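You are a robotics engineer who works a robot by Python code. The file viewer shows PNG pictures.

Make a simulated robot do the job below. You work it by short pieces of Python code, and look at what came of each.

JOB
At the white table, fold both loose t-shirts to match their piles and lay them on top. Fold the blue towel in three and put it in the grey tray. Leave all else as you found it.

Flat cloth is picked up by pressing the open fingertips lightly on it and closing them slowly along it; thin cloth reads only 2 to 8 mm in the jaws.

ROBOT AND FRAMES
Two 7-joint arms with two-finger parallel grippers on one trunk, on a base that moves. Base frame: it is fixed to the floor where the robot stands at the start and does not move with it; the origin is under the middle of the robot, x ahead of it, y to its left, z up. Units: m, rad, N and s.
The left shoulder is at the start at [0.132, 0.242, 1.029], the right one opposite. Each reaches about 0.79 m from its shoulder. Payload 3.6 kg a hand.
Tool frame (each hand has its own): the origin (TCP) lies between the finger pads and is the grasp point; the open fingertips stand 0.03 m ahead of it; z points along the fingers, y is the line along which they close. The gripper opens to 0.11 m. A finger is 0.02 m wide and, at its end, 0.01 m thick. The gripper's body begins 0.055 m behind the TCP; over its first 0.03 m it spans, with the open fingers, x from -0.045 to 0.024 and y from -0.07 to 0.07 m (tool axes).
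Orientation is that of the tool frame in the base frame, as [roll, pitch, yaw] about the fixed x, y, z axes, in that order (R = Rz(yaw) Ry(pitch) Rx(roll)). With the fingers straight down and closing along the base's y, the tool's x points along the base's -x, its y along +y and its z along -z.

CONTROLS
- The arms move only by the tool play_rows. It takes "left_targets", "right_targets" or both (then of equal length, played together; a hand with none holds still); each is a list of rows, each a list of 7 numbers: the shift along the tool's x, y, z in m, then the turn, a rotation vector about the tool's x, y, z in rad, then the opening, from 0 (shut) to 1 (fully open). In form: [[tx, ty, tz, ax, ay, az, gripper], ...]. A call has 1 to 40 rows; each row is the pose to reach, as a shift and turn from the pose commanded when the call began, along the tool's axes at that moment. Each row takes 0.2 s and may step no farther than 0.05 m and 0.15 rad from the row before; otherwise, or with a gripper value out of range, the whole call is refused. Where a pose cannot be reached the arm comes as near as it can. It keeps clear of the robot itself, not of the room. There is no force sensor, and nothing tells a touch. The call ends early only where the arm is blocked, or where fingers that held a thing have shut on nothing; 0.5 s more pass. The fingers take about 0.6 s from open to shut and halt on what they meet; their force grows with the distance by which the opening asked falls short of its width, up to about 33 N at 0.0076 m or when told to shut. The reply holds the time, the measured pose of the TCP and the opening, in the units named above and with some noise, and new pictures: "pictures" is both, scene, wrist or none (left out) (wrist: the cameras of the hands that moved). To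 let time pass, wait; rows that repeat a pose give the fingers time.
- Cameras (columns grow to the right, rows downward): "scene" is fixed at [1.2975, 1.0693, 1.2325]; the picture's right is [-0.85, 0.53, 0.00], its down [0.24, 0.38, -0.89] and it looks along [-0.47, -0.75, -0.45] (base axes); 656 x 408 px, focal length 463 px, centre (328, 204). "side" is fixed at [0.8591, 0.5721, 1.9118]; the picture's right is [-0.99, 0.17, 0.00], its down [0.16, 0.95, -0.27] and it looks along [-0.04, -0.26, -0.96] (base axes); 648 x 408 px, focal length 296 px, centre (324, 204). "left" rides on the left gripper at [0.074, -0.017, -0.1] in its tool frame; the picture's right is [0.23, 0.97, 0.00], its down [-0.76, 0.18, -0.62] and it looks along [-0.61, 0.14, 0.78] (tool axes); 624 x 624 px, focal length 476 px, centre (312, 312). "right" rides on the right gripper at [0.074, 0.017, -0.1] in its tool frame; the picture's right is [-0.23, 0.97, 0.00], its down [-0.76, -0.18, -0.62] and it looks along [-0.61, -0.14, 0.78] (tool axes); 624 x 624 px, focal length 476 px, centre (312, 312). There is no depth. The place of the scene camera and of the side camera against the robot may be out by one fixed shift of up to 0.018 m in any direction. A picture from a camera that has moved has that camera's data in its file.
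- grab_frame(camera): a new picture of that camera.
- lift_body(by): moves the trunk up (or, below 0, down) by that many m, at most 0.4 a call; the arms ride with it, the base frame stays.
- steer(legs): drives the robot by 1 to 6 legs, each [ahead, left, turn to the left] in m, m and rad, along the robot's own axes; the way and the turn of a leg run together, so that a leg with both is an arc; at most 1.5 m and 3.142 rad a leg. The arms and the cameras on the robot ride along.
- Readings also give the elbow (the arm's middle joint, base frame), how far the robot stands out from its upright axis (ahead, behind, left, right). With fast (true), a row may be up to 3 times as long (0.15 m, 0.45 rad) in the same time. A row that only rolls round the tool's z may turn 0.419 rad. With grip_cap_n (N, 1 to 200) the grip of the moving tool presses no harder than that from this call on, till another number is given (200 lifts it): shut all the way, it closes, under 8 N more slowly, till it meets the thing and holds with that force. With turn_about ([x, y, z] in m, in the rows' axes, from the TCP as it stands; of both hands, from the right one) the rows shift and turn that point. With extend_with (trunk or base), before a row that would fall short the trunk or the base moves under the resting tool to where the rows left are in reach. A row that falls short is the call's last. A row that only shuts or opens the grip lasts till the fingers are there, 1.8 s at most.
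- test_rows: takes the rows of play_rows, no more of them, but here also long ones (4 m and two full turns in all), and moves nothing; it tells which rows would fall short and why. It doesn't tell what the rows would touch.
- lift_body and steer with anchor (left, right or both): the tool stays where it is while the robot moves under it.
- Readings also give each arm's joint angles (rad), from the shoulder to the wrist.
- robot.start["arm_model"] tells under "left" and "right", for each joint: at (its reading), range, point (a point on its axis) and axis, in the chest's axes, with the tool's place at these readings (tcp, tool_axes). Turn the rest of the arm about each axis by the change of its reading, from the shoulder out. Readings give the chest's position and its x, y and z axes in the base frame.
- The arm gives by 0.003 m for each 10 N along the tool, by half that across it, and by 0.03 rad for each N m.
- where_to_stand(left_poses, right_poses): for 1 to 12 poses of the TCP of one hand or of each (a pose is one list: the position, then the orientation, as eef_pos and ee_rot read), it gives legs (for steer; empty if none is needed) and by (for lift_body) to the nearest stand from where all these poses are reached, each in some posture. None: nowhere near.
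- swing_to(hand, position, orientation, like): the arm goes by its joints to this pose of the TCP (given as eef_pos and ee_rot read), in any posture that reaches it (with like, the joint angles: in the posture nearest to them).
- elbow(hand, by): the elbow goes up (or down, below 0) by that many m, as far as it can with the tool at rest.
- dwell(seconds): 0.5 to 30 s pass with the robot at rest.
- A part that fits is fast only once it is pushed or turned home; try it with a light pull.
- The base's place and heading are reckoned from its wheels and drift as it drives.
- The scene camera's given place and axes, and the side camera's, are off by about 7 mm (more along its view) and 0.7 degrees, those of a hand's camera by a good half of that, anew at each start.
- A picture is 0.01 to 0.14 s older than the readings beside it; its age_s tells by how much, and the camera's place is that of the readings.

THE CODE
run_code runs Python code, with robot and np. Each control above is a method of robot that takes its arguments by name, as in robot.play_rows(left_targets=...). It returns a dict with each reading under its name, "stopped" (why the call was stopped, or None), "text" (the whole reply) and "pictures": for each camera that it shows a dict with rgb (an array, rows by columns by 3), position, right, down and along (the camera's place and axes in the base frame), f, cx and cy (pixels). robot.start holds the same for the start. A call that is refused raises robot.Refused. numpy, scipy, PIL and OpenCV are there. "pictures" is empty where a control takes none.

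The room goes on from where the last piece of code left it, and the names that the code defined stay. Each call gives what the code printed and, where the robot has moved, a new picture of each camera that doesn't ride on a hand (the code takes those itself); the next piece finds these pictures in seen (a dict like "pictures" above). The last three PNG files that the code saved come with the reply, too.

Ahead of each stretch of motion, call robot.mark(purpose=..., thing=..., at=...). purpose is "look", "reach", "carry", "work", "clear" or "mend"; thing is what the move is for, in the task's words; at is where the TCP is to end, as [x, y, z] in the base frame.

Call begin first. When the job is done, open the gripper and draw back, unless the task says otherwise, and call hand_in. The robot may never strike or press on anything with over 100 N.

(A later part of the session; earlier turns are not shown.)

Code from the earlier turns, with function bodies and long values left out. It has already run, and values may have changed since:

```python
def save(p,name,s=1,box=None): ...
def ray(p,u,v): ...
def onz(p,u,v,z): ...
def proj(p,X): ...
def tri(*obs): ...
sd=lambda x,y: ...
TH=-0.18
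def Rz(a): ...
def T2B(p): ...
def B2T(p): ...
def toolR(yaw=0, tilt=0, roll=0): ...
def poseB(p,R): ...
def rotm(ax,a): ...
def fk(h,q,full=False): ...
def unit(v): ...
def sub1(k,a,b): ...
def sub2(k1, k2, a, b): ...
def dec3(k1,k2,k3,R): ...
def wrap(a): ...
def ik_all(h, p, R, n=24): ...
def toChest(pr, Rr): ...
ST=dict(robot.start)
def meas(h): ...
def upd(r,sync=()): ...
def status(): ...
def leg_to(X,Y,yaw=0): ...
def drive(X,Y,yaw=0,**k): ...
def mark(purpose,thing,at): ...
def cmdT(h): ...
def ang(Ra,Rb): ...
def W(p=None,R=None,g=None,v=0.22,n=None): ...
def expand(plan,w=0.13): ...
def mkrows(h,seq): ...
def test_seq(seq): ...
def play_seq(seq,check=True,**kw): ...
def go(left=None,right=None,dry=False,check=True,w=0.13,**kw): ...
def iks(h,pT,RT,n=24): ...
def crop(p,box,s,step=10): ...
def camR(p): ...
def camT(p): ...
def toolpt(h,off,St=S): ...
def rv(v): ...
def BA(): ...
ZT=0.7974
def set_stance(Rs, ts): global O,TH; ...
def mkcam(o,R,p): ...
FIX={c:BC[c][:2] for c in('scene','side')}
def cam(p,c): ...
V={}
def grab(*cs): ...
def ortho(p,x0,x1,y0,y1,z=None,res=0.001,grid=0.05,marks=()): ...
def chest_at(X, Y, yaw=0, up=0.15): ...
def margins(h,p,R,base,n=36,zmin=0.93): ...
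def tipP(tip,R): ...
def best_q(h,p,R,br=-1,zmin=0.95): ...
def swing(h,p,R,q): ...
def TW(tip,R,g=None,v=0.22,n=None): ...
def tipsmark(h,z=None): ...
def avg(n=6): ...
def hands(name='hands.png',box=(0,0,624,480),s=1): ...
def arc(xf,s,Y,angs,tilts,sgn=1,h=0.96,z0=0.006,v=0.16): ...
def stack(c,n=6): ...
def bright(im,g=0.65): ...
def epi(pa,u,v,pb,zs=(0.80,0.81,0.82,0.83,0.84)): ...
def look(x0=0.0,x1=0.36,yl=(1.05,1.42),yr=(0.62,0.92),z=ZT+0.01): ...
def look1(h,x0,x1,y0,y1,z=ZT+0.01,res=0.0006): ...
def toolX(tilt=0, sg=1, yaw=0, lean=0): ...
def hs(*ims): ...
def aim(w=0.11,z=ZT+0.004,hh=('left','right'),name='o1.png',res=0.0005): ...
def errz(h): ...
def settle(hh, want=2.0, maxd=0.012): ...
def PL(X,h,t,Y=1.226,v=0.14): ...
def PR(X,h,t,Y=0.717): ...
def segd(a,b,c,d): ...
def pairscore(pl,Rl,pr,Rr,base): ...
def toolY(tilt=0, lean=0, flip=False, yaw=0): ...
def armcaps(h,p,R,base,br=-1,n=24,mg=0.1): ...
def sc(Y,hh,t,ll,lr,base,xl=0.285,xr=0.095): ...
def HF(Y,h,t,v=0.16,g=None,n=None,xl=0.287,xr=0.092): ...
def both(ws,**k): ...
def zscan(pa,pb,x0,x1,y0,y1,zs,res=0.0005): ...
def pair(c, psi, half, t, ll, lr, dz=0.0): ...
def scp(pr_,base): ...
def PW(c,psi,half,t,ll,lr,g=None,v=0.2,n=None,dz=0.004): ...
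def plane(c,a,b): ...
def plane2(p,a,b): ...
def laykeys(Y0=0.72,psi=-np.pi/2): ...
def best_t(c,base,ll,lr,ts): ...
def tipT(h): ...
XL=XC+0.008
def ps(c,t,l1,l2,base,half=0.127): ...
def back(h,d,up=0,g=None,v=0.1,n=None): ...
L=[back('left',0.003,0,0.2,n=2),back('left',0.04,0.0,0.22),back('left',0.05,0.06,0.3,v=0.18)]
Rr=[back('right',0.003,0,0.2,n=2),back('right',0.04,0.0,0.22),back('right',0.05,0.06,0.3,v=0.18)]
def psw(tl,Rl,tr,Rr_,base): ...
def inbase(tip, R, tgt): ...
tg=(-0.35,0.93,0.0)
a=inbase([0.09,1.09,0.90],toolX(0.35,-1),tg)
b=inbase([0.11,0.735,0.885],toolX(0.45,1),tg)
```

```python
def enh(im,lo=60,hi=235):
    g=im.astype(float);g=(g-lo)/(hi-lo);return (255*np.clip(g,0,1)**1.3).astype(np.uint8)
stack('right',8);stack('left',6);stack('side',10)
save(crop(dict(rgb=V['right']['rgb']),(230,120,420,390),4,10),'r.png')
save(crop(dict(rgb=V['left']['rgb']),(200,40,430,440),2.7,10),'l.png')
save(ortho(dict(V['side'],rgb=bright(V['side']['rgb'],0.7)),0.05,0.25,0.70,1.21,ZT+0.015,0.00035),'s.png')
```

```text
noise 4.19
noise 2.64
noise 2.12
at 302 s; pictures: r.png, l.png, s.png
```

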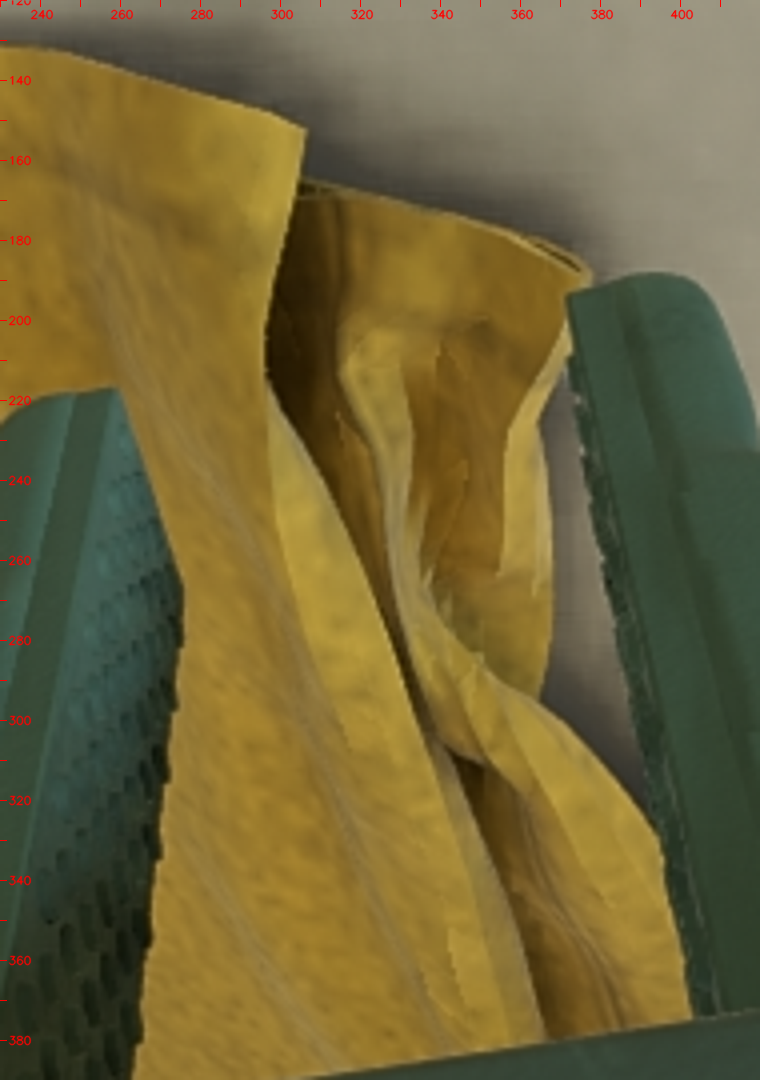

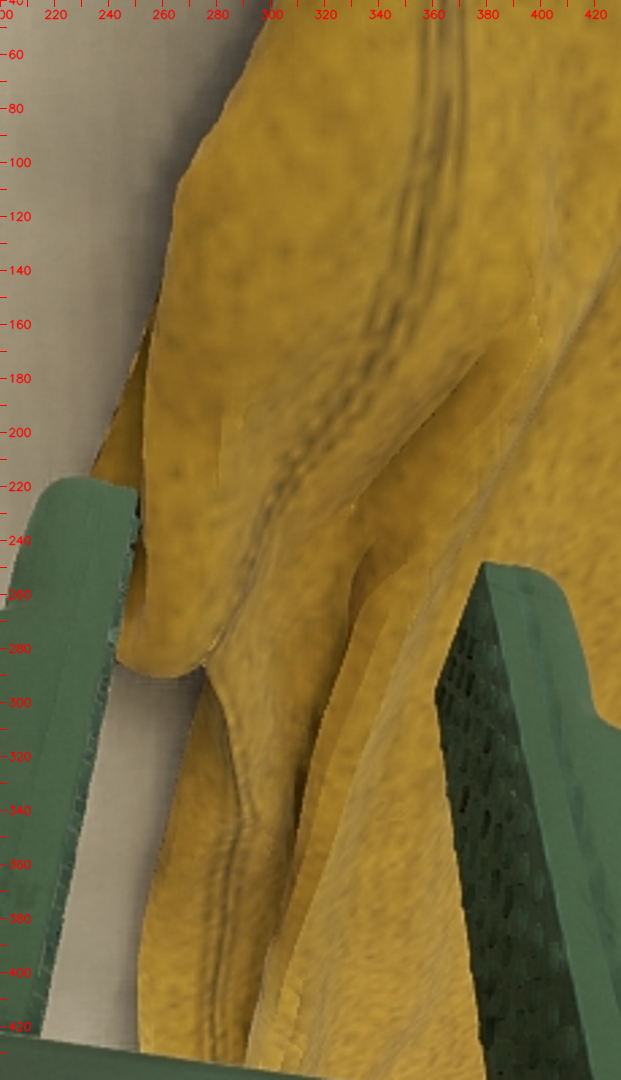

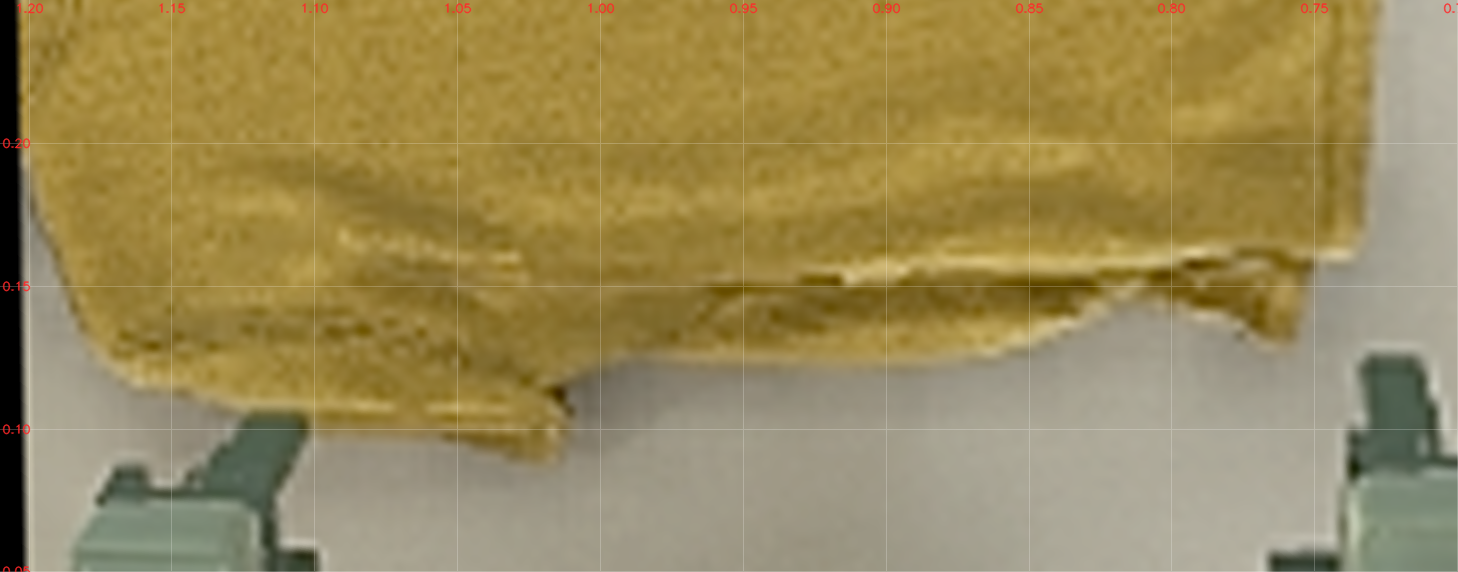

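```python
def sp(x,y,z=ZT+0.015): return proj(V['side'],[x,y,z])
def t2(c,uv,xy):
    u,v=sp(*xy);X,r=tri((V[c],*uv),(V['side'],u,v));return (X-[0,0,ZT]).round(4).tolist(),r
print('crest corner',t2('right',(306,152),(0.159,0.736)))
print('corner',t2('right',(377,189),(0.128,0.759)), tri((V['right'],377,189),(V['scene'],422,222)))
print('kink',t2('right',(364,294),(0.145,0.815)))
print('ridge',t2('right',(322,212),(0.156,0.775)))
print('armpit',t2('left',(277,285),(0.112,1.014)),tri((V['left'],277,285),(V['scene'],531,294)))
print('sleeve bottom',t2('left',(256,289),(0.102,1.011)))
print('pleat end',tri((V['left'],399,167),(V['scene'],542,338)))
print('seam turn',t2('left',(293,345),(0.146,0.955)))
for uv in[(293,345),(285,310),(280,400)]:
    print(uv,[(h,onz(V['left'],*uv,ZT+h)[:2].round(3).tolist()) for h in(0.01,0.02,0.03)])
for uv in[(315,170),(318,210),(328,250),(340,295),(352,311),(365,340),(383,375)]:
    print(uv,[(h,onz(V['right'],*uv,ZT+h)[:2].round(3).tolist()) for h in(0.005,0.015,0.025)])
# gripper positions as seen by side camera
for h in('left','right'): print(h,tipT(h),proj(V['side'],tipT(h)).round(1))
save(crop(dict(rgb=bright(V['side']['rgb'])),(335,235,415,408),6,10),'s.png')
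```

```text
crest corner ([0.156, 0.7398, 0.013], [0.0049, 0.0049])
corner ([0.1248, 0.7613, 0.0104], [0.0037, 0.0037]) (array([0.1245, 0.7622, 0.8079]), [0.0029, 0.0029])
kink ([0.1406, 0.8183, 0.0173], [0.0057, 0.0057])
ridge ([0.1548, 0.7756, 0.0103], [0.0012, 0.0012])
armpit ([0.1161, 1.016, 0.0167], [0.0046, 0.0046]) (array([0.1173, 1.0221, 0.8218]), [0.0018, 0.0018])
sleeve bottom ([0.1054, 1.0128, 0.0149], [0.0039, 0.0039])
pleat end (array([0.1687, 1.0938, 0.8212]), [0.0011, 0.0011])
seam turn ([0.1457, 0.9565, 0.0045], [0.0007, 0.0007])
(293, 345) [(0.01, [0.143, 0.962]), (0.02, [0.138, 0.973]), (0.03, [0.133, 0.983])]
(285, 310) [(0.01, [0.132, 0.994]), (0.02, [0.127, 1.002]), (0.03, [0.122, 1.011])]
(280, 400) [(0.01, [0.145, 0.906]), (0.02, [0.139, 0.919]), (0.03, [0.134, 0.932])]
(315, 170) [(0.005, [0.156, 0.756]), (0.015, [0.149, 0.752]), (0.025, [0.143, 0.747])]
(318, 210) [(0.005, [0.159, 0.778]), (0.015, [0.153, 0.773]), (0.025, [0.147, 0.767])]
(328, 250) [(0.005, [0.159, 0.803]), (0.015, [0.153, 0.796]), (0.025, [0.147, 0.789])]
(340, 295) [(0.005, [0.159, 0.835]), (0.015, [0.153, 0.827]), (0.025, [0.146, 0.818])]
(352, 311) [(0.005, [0.153, 0.847]), (0.015, [0.147, 0.838]), (0.025, [0.141, 0.828])]
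(365, 340) [(0.005, [0.149, 0.87]), (0.015, [0.143, 0.86]), (0.025, [0.137, 0.849])]
(383, 375) [(0.005, [0.141, 0.901]), (0.015, [0.136, 0.889]), (0.025, [0.131, 0.877])]
left [0.0907 1.0946 0.9004] [373.  378.6]
right [0.1075 0.7386 0.8857] [364.  258.2]
at 302 s; pictures: s.png
```

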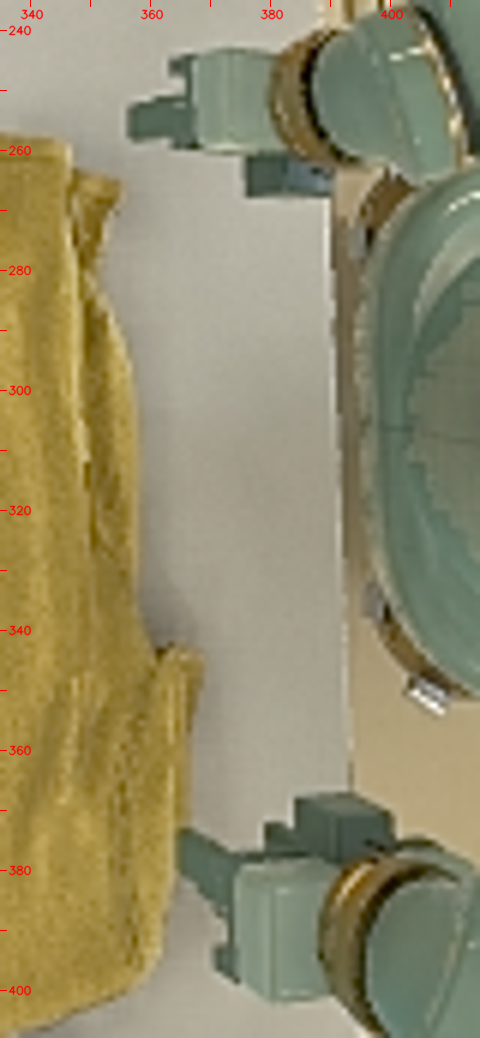

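```python
print(FIX)
grab('side')
a=ortho(dict(V['right'],rgb=bright(V['right']['rgb'])),-0.02,0.50,0.65,1.25,ZT+0.004,0.0008)
b=ortho(dict(V['left'],rgb=bright(V['left']['rgb'])),-0.02,0.50,0.65,1.25,ZT+0.004,0.0008)
save(np.concatenate([b,a],1),'h.png')
save(ortho(dict(V['side'],rgb=bright(V['side']['rgb'])),-0.02,0.50,0.65,1.25,ZT+0.004,0.0008),'s.png')
```

```text
{'scene': (array([0.5791, 1.3972, 1.2187]), array([[-0.9255,  0.1634, -0.3418],
       [ 0.3788,  0.4099, -0.8297],
       [ 0.0045, -0.8974, -0.4413]])), 'side': (array([0.2354, 0.8271, 1.8915]), array([[-0.9999, -0.0104,  0.0079],
       [-0.0121,  0.9645, -0.2638],
       [-0.0049, -0.2638, -0.9646]]))}
at 302 s; pictures: h.png, s.png
```

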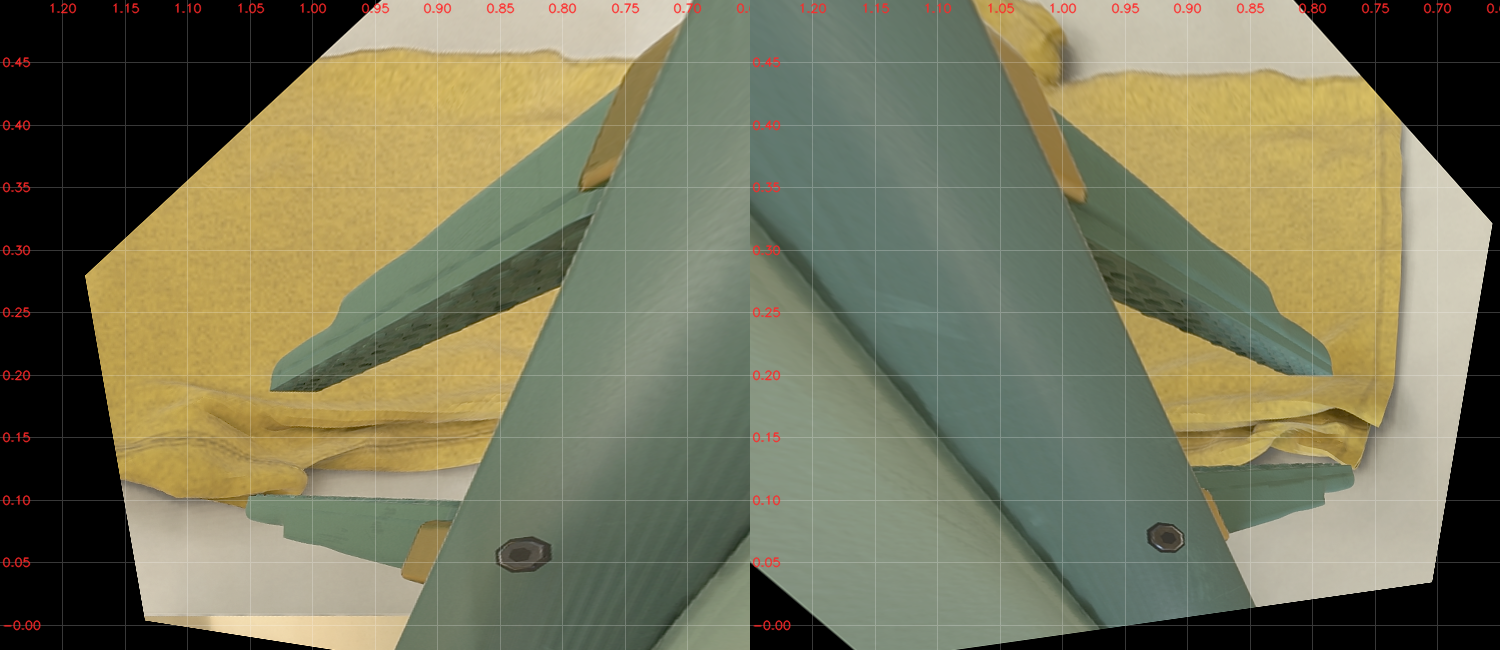

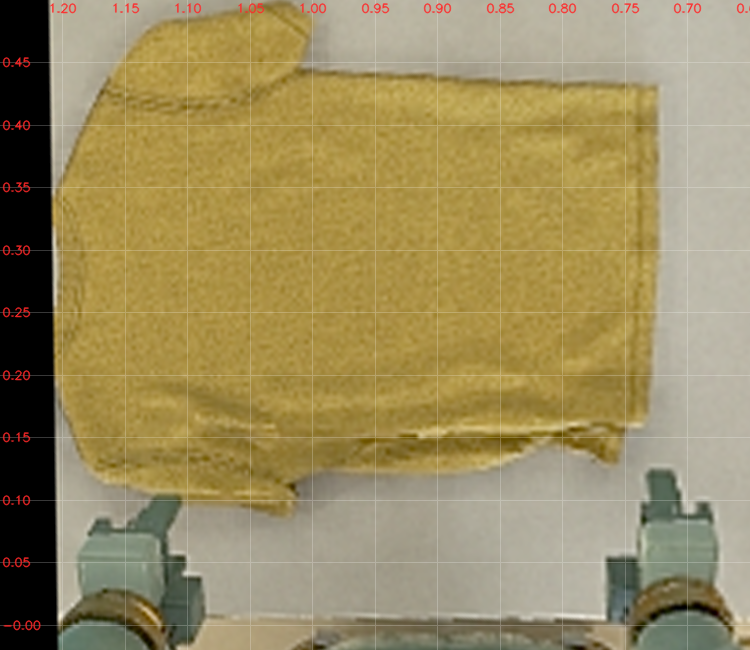

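```python
Rl=toolX(0.7,-1);Rr_=toolX(0.7,1)
mark('reach','yellow t-shirt',(0.115,1.055,ZT+0.01))
L=[TW([0.095,1.055,ZT+0.036],Rl,0.37,v=0.15),TW([0.108,1.055,ZT+0.0225],Rl,0.37,v=0.06),TW([0.122,1.055,ZT+0.0225],Rl,0.37,v=0.06)]
Rr=[TW([0.105,0.80,ZT+0.05],Rr_,0.28,v=0.15)]
print(go(left=L,right=Rr));status()
hands('h.png')
```

```text
True
left T [0.1021 1.0543 0.8433] err [-0.7 -0.6  0.5] z [ 0.64  0.   -0.77] y [ 0.77 -0.    0.64] gap 0.0415 q [ 0.8   0.6  -1.26  2.13  0.72 -1.87  0.34]
right T [0.0856 0.799  0.8703] err [-0.2 -1.  -0. ] z [ 0.64 -0.   -0.77] y [-0.77 -0.01 -0.64] gap 0.0326 q [ 1.22  0.7  -1.68  2.25  0.88 -1.83  0.64]
base T [-0.3485  0.9388] -0.008 chest [-0.2965  0.9366  1.1852] pitch 0.15 t 303.8
at 304 s; pictures: scene, side, h.png
```

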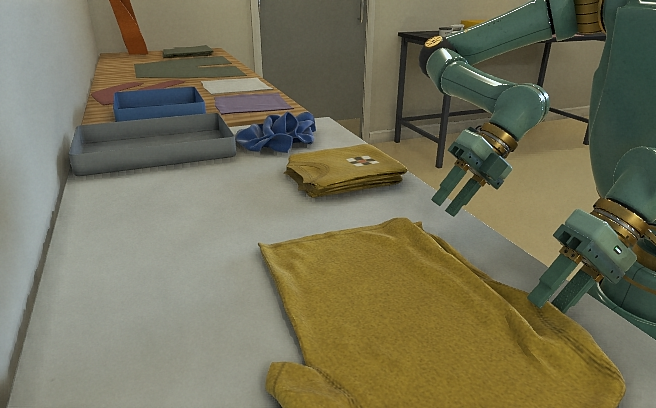

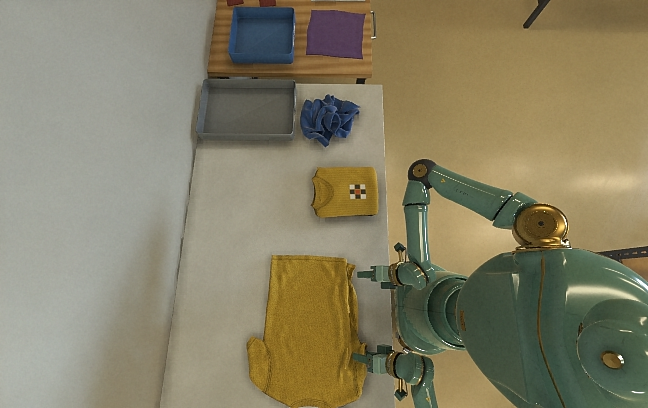

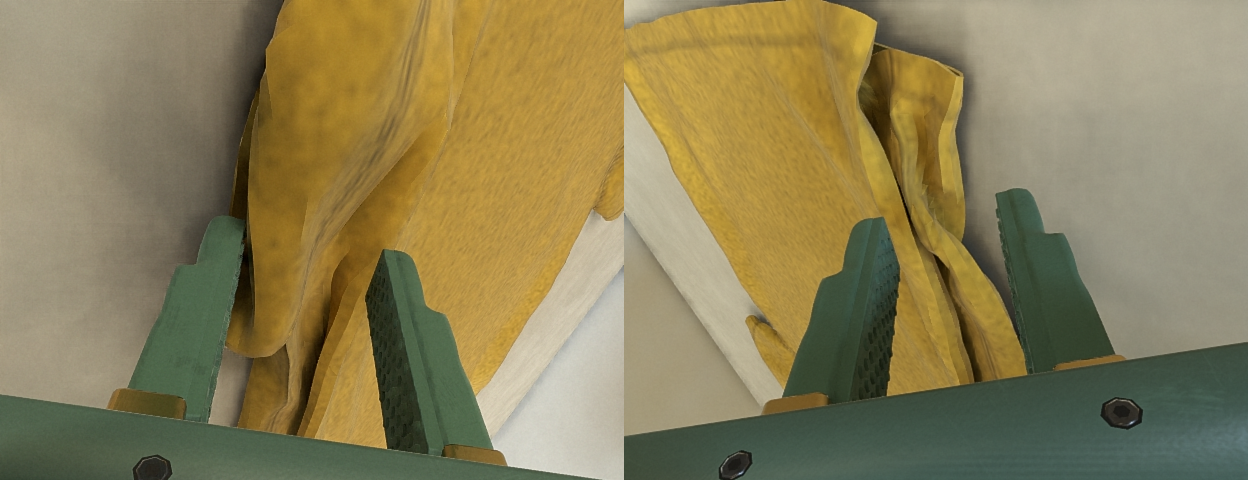

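```python
VR1=V['right']
print(go(left=[TW([0.119,1.055,ZT+0.016],Rl,0.18,n=2),TW([0.116,1.055,ZT+0.0115],Rl,0.0,n=2),TW([0.116,1.055,ZT+0.013],Rl,0.0,n=2)]));print(ST['left_finger_gap'])
mark('work','yellow t-shirt',(0.085,1.06,ZT+0.045))
print(go(left=[TW([0.087,1.06,ZT+0.042],toolX(0.6,-1),0,v=0.06)]));status()
hands('h.png');stack('side',4);grab('scene')
save(ortho(dict(V['side'],rgb=bright(V['side']['rgb'])),-0.02,0.52,0.65,1.25,ZT+0.008,0.0006),'s.png')
save(crop(dict(rgb=bright(V['scene']['rgb'],0.8)),(340,190,656,408),3.5,20),'c.png')
```

```text
True
0.0037
True
left T [0.0698 1.0598 0.8647] err [-0.3 -0.2  0.5] z [ 0.57 -0.   -0.82] y [ 0.82 -0.01  0.57] gap 0.0037 q [ 0.79  0.63 -1.21  2.26  0.94 -2.06  0.42]
right T [0.0859 0.7989 0.8703] err [-0.  -1.1 -0. ] z [ 0.64 -0.   -0.77] y [-0.77 -0.01 -0.64] gap 0.0326 q [ 1.22  0.7  -1.68  2.25  0.88 -1.83  0.64]
base T [-0.3485  0.9388] -0.008 chest [-0.2963  0.9366  1.1851] pitch 0.15 t 306.5
noise 2.12
at 307 s; pictures: scene, side, h.png, s.png, c.png
```

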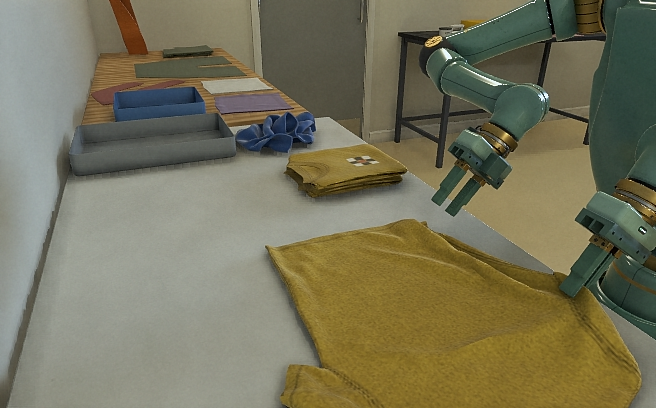

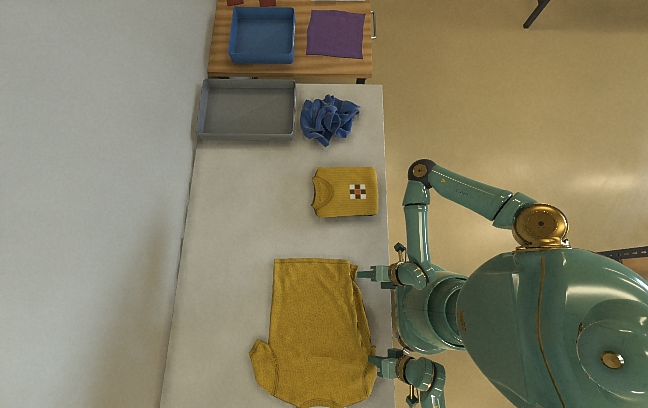

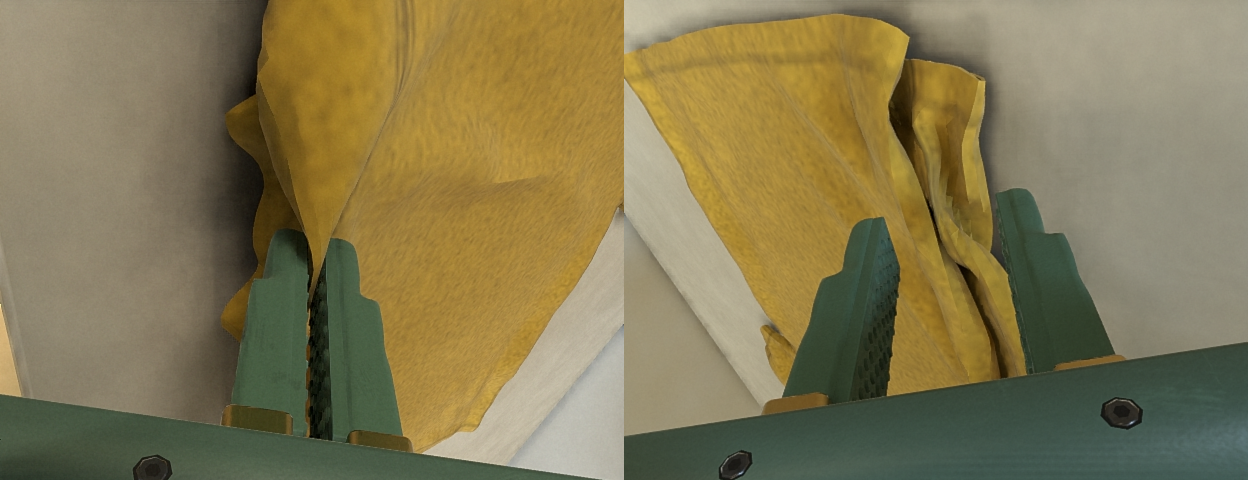

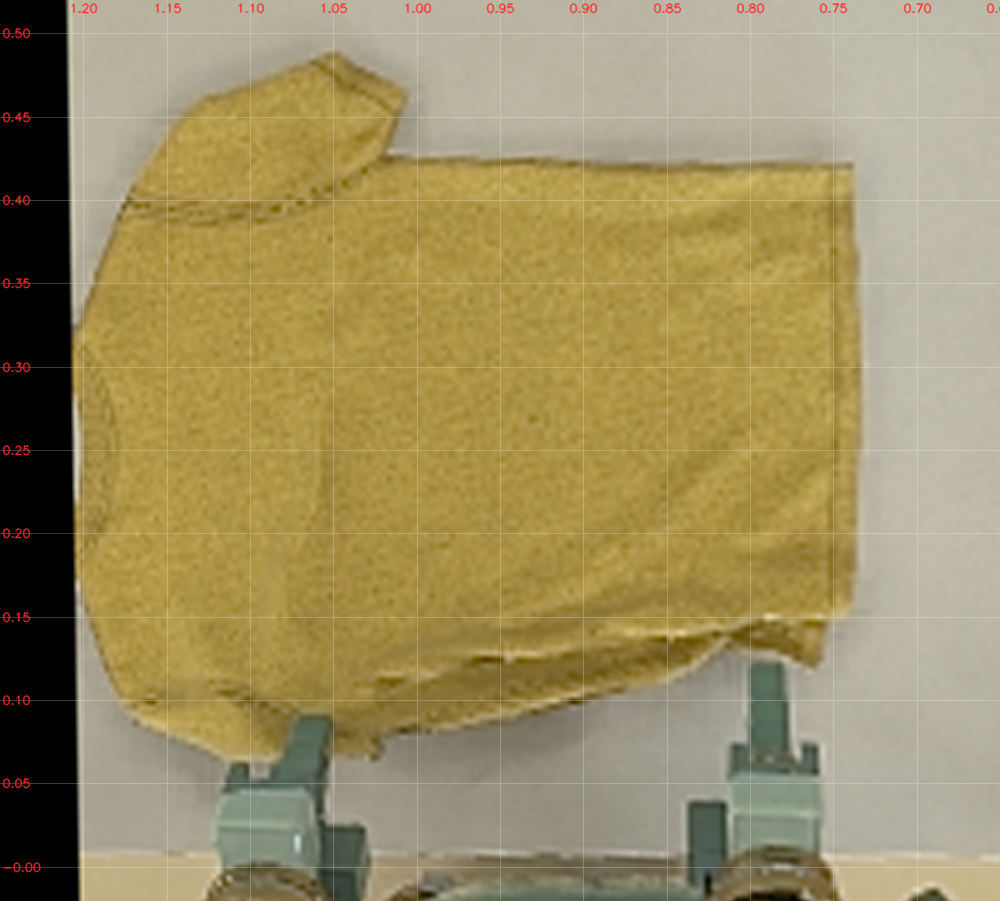

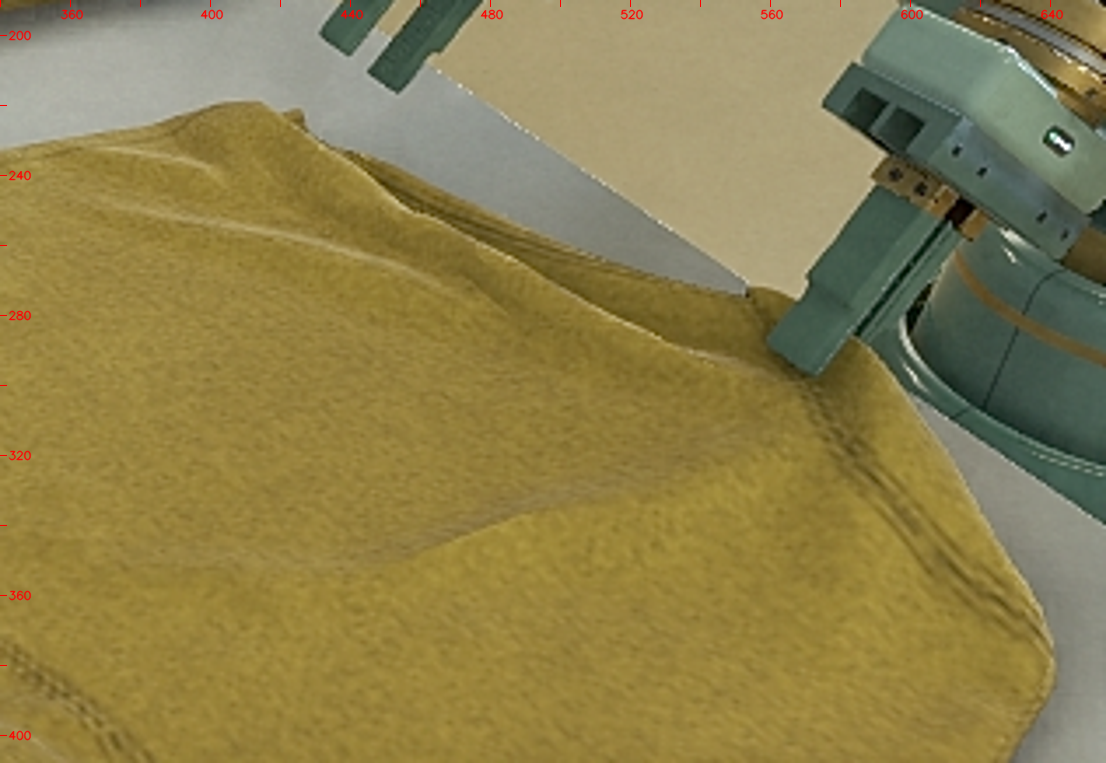

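```python
stack('right',6);stack('side',8);stack('scene',8)
save(crop(dict(rgb=V['right']['rgb']),(220,0,420,390),2.7,10),'r.png')
save(ortho(dict(V['side'],rgb=bright(V['side']['rgb'],0.7)),0.04,0.22,0.72,1.08,ZT+0.015,0.0003),'s.png')
save(crop(dict(rgb=bright(V['scene']['rgb'],0.7)),(400,205,570,310),7,10),'c.png')
```

```text
noise 2.4
noise 2.12
noise 1.91
at 307 s; pictures: r.png, s.png, c.png
```

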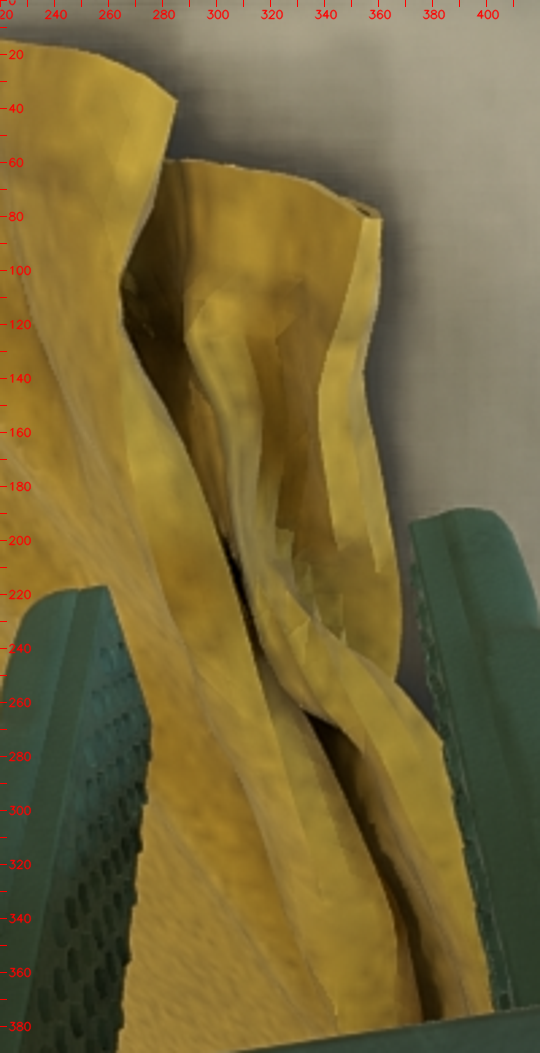

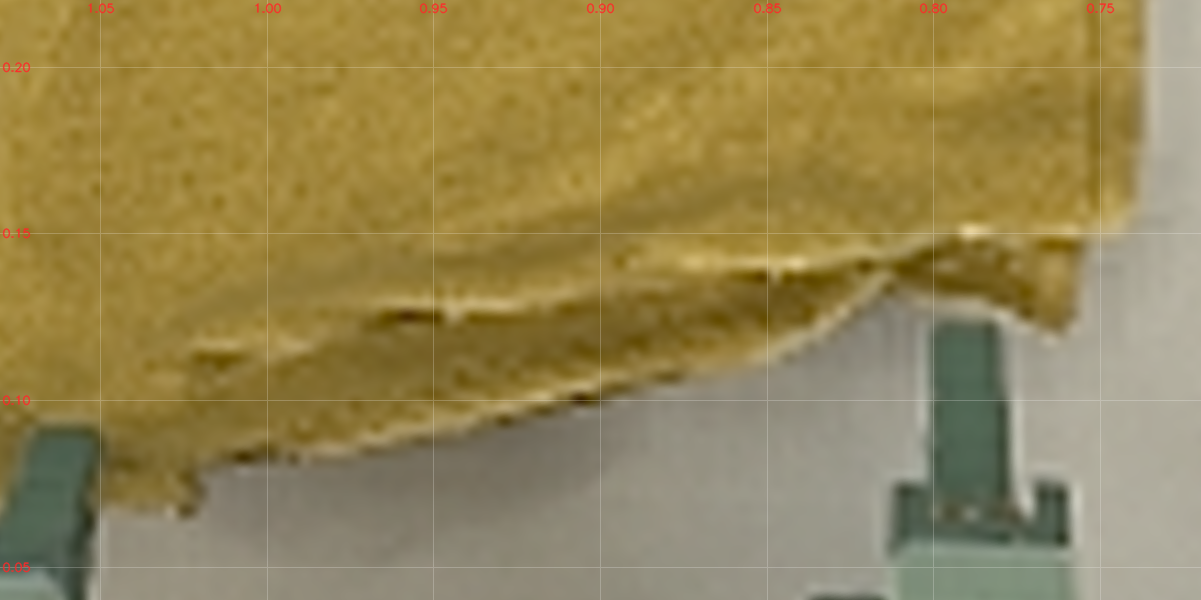

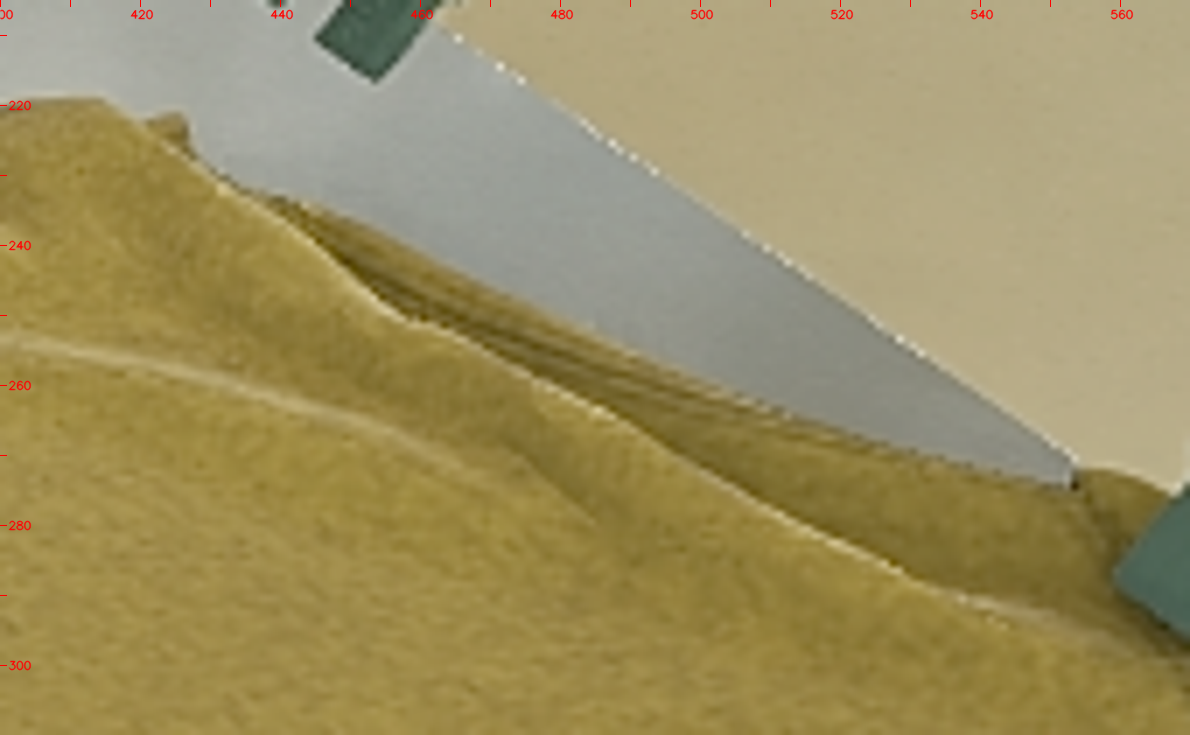

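```python
sil=np.array([(440,233),(455,239),(470,246),(485,253),(500,260),(520,267),(540,272),(553,274.5)])
seam=np.array([(446,242),(460,249),(475,255),(490,260.5),(505,264.5),(525,269)])
crest=np.array([(432,232),(445,240),(457,250),(470,256),(485,263),(500,272),(520,283),(535,290)])
def hz(xy,curve):
    u,v=sp(*xy);best=None
    for h in np.arange(0,0.06,0.0005):
        p=onz(V['side'],u,v,ZT+h);q=proj(V['scene'],p);e=abs(np.interp(q[0],curve[:,0],curve[:,1])-q[1])
        if best is None or e<best[0]: best=(e,p-[0,0,ZT])
    return best[1].round(4)
for xy in[(0.122,0.83),(0.112,0.85),(0.107,0.87),(0.101,0.90),(0.091,0.95)]: print('edge',hz(xy,sil))
for xy in[(0.124,0.85),(0.115,0.87),(0.107,0.90)]: print('seam',hz(xy,seam))
for xy in[(0.139,0.85),(0.139,0.87),(0.135,0.90),(0.127,0.95)]: print('crest',hz(xy,crest))
for uv in[(384,277),(392,315),(352,275),(368,310),(385,350),(335,262),(352,300),(366,340)]:
    print(uv,[(h,onz(V['right'],*uv,ZT+h)[:2].round(3).tolist()) for h in(0.01,0.015,0.02,0.025)])
```

```text
edge [0.1222 0.83   0.0175]
edge [0.1122 0.8499 0.0165]
edge [0.1073 0.8699 0.0175]
edge [0.1016 0.8996 0.02  ]
edge [0.0925 0.9487 0.0265]
seam [0.1235 0.8501 0.01  ]
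seam [0.1143 0.8702 0.0085]
seam [0.1067 0.9001 0.0125]
crest [0.1397 0.8498 0.0235]
crest [0.1397 0.8697 0.023 ]
crest [0.1358 0.8994 0.024 ]
crest [0.1284 0.9483 0.0295]
(384, 277) [(0.01, [0.116, 0.847]), (0.015, [0.112, 0.842]), (0.02, [0.108, 0.837]), (0.025, [0.104, 0.833])]
(392, 315) [(0.01, [0.115, 0.868]), (0.015, [0.111, 0.862]), (0.02, [0.107, 0.857]), (0.025, [0.103, 0.852])]
(352, 275) [(0.01, [0.134, 0.851]), (0.015, [0.129, 0.846]), (0.02, [0.125, 0.841]), (0.025, [0.12, 0.836])]
(368, 310) [(0.01, [0.128, 0.869]), (0.015, [0.124, 0.864]), (0.02, [0.12, 0.859]), (0.025, [0.115, 0.853])]
(385, 350) [(0.01, [0.122, 0.893]), (0.015, [0.118, 0.887]), (0.02, [0.114, 0.881]), (0.025, [0.11, 0.874])]
(335, 262) [(0.01, [0.143, 0.846]), (0.015, [0.138, 0.841]), (0.02, [0.133, 0.837]), (0.025, [0.128, 0.832])]
(352, 300) [(0.01, [0.137, 0.866]), (0.015, [0.133, 0.861]), (0.02, [0.128, 0.856]), (0.025, [0.123, 0.85])]
(366, 340) [(0.01, [0.134, 0.891]), (0.015, [0.129, 0.885]), (0.02, [0.124, 0.879]), (0.025, [0.12, 0.872])]
at 307 s; pictures: none, as the robot has not moved
```

```python
Rr_=toolX(0.6,1)
mark('reach','yellow t-shirt',(0.125,0.858,ZT+0.008))
print(go(right=[TW([0.097,0.858,ZT+0.028],Rr_,0.22,v=0.12),TW([0.108,0.858,ZT+0.0145],Rr_,0.22,v=0.06),TW([0.119,0.858,ZT+0.0135],Rr_,0.22,v=0.05)]));status()
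stack('right',3);save(bright(V['right']['rgb'][:470]),'r.png',1.7)
```

```text
True
left T [0.07   1.0599 0.8646] err [-0.1 -0.1  0.4] z [ 0.57 -0.   -0.82] y [ 0.82 -0.01  0.57] gap 0.0037 q [ 0.79  0.63 -1.21  2.26  0.94 -2.06  0.42]
right T [0.1019 0.8572 0.8355] err [-0.3 -0.8 -0.2] z [ 0.56  0.   -0.83] y [-0.83  0.   -0.56] gap 0.0236 q [ 1.2   0.49 -1.67  2.01  0.97 -1.79  0.61]
base T [-0.3484  0.9388] -0.008 chest [-0.2962  0.9368  1.1851] pitch 0.15 t 308.4
noise 1.54
at 309 s; pictures: scene, side, r.png
```

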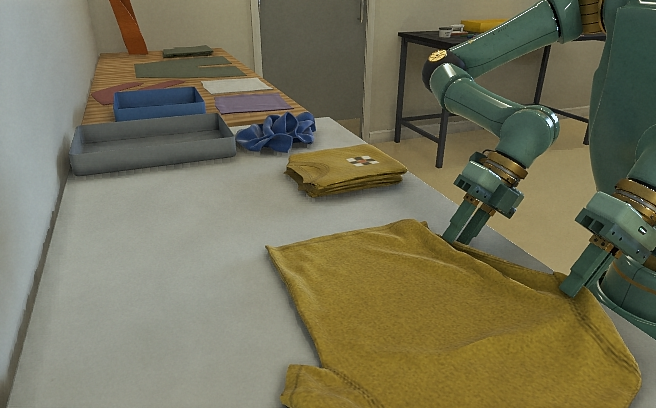

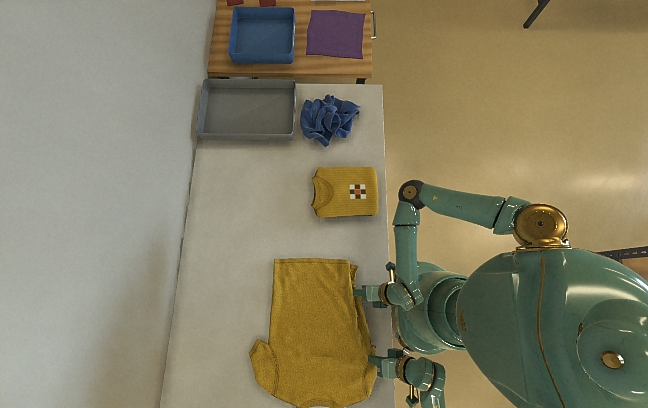

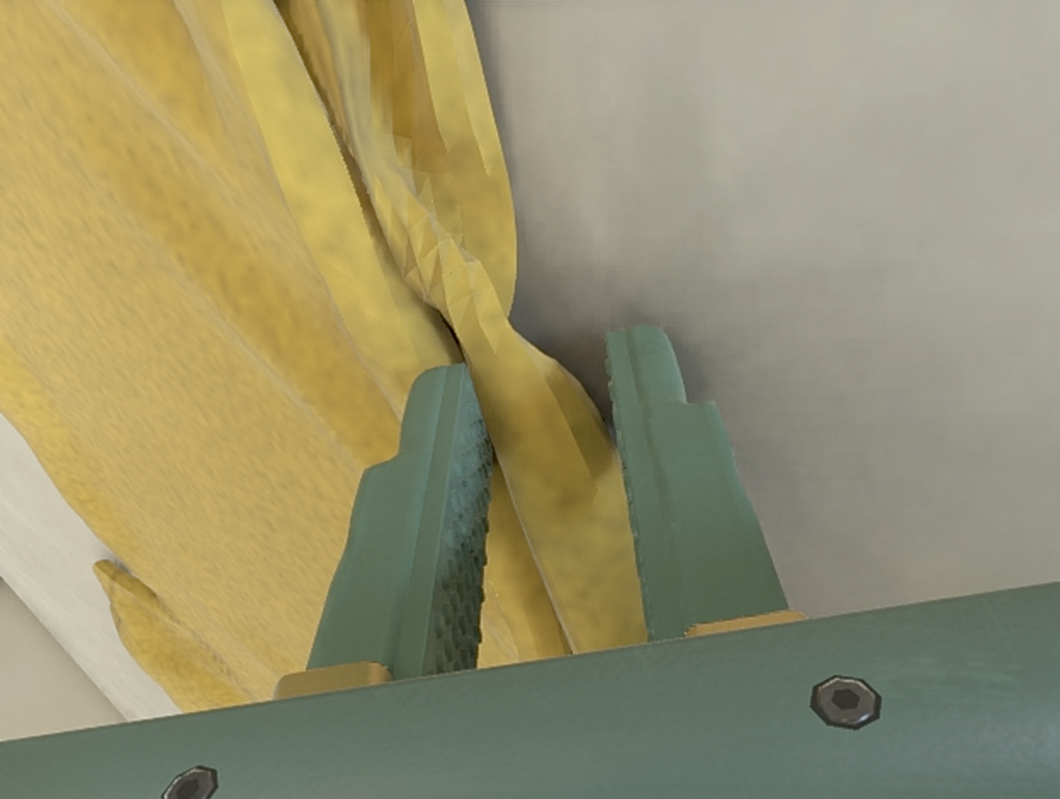

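```python
print(go(right=[TW([0.121,0.858,ZT+0.0095],Rr_,0.1,n=2),TW([0.124,0.858,ZT+0.007],Rr_,0.0,n=2),TW([0.124,0.858,ZT+0.0085],Rr_,0.0,n=2)]));print(ST['right_finger_gap'])
mark('work','yellow t-shirt',(0.085,0.852,ZT+0.025))
print(go(right=[TW([0.088,0.852,ZT+0.026],Rr_,0,v=0.06)]));status()
hands('h.png');stack('side',4);grab('scene')
save(ortho(dict(V['side'],rgb=bright(V['side']['rgb'])),-0.02,0.52,0.65,1.25,ZT+0.008,0.0006),'s.png')
save(crop(dict(rgb=bright(V['scene']['rgb'],0.8)),(340,190,656,408),3.5,20),'c.png')
```

```text
True
0.0022
True
left T [0.0699 1.06   0.8646] err [-0.2  0.   0.4] z [ 0.57 -0.   -0.82] y [ 0.82 -0.01  0.57] gap 0.0037 q [ 0.79  0.63 -1.21  2.26  0.94 -2.06  0.42]
right T [0.0709 0.8514 0.8482] err [-0.2 -0.6  0. ] z [ 0.56  0.   -0.83] y [-0.83  0.   -0.56] gap 0.0022 q [ 1.18  0.52 -1.67  2.14  1.   -1.92  0.71]
base T [-0.3485  0.9388] -0.008 chest [-0.2963  0.9367  1.1851] pitch 0.15 t 311.1
noise 2.12
at 311 s; pictures: scene, side, h.png, s.png, c.png
```

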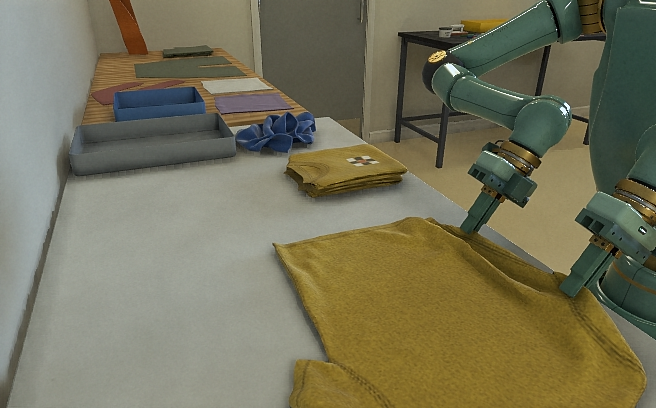

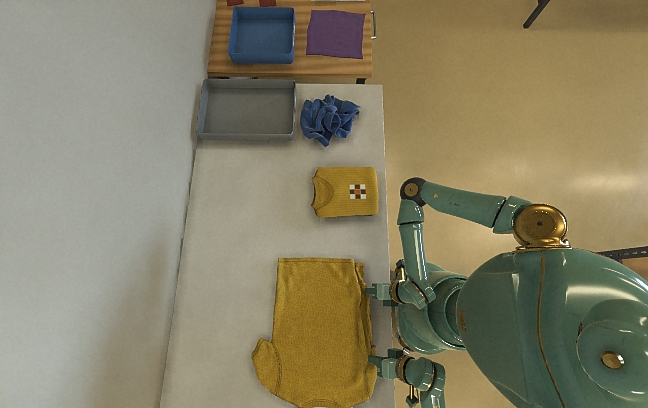

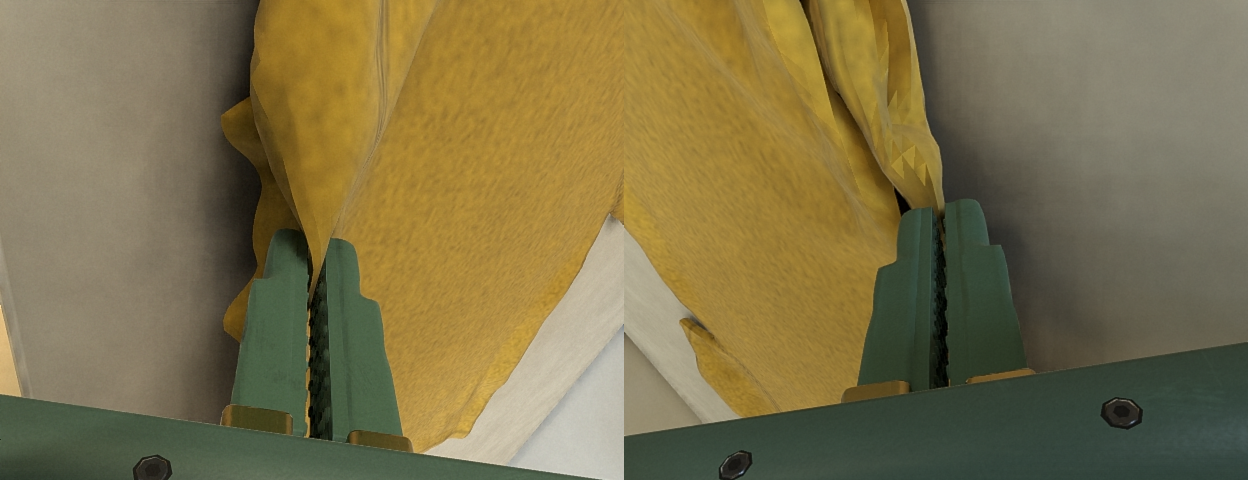

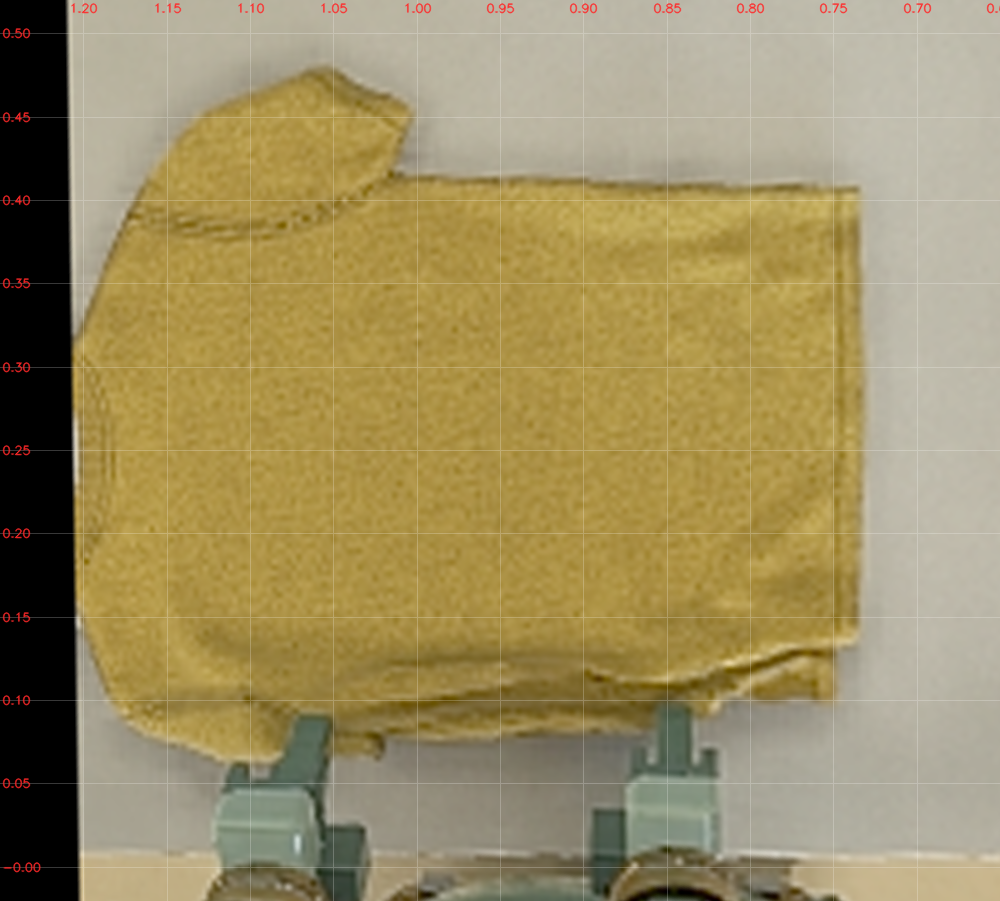

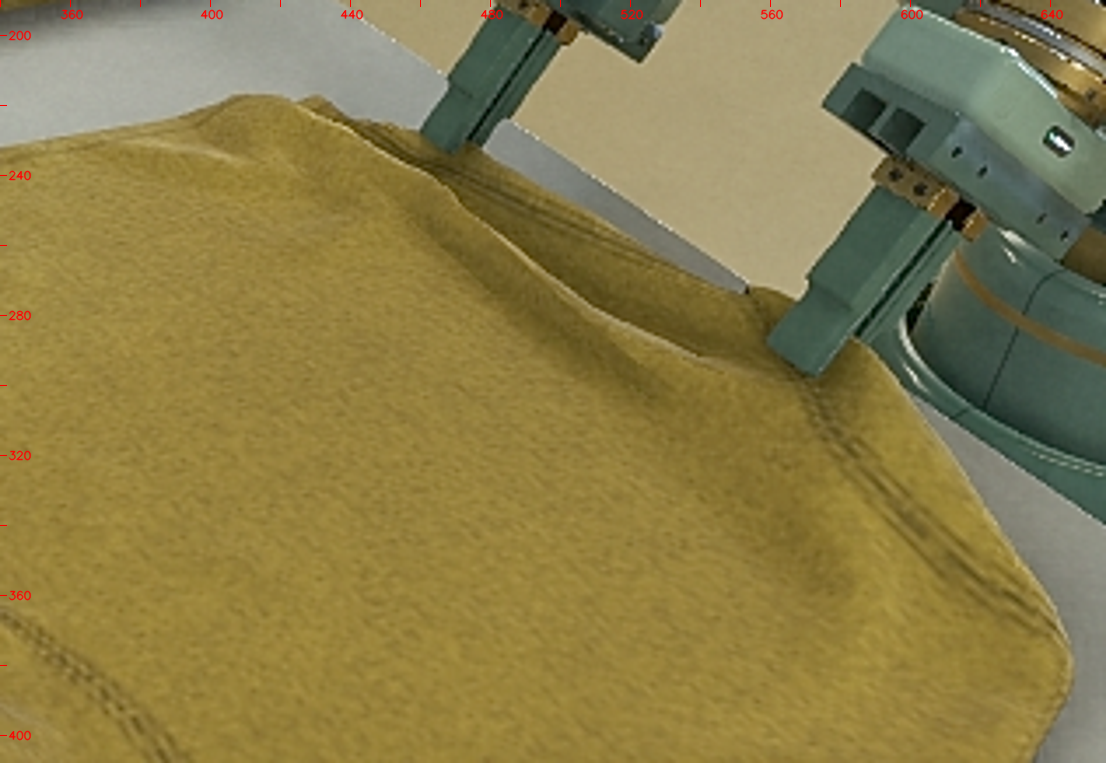

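```python
mark('work','yellow t-shirt',(0.105,0.95,ZT+0.135))
print(go(left=[TW([0.105,1.06,ZT+0.138],toolX(0.25,-1),0,v=0.14)],right=[TW([0.103,0.850,ZT+0.135],toolX(0.25,1),0,v=0.14)]));status()
hands('h.png');stack('side',4);grab('scene')
save(ortho(dict(V['side'],rgb=bright(V['side']['rgb'])),-0.02,0.52,0.65,1.25,ZT+0.008,0.0006),'s.png')
save(crop(dict(rgb=bright(V['scene']['rgb'],0.8)),(300,130,656,408),3.2,20),'c.png')
```

```text
True
left T [0.0981 1.0591 0.9647] err [ 0.3 -1.   0.2] z [ 0.25 -0.   -0.97] y [ 0.97 -0.    0.25] gap 0.0036 q [ 1.2   0.56 -1.09  2.11  1.92 -2.4   0.64]
right T [0.0949 0.8494 0.9621] err [-0.7 -0.4  0.6] z [ 0.25 -0.   -0.97] y [-0.97 -0.   -0.25] gap 0.0022 q [ 1.51  0.51 -1.46  2.05  1.83 -2.02  0.59]
base T [-0.3485  0.9388] -0.008 chest [-0.2963  0.9366  1.1851] pitch 0.15 t 312.8
noise 2.11
at 313 s; pictures: scene, side, h.png, s.png, c.png
```

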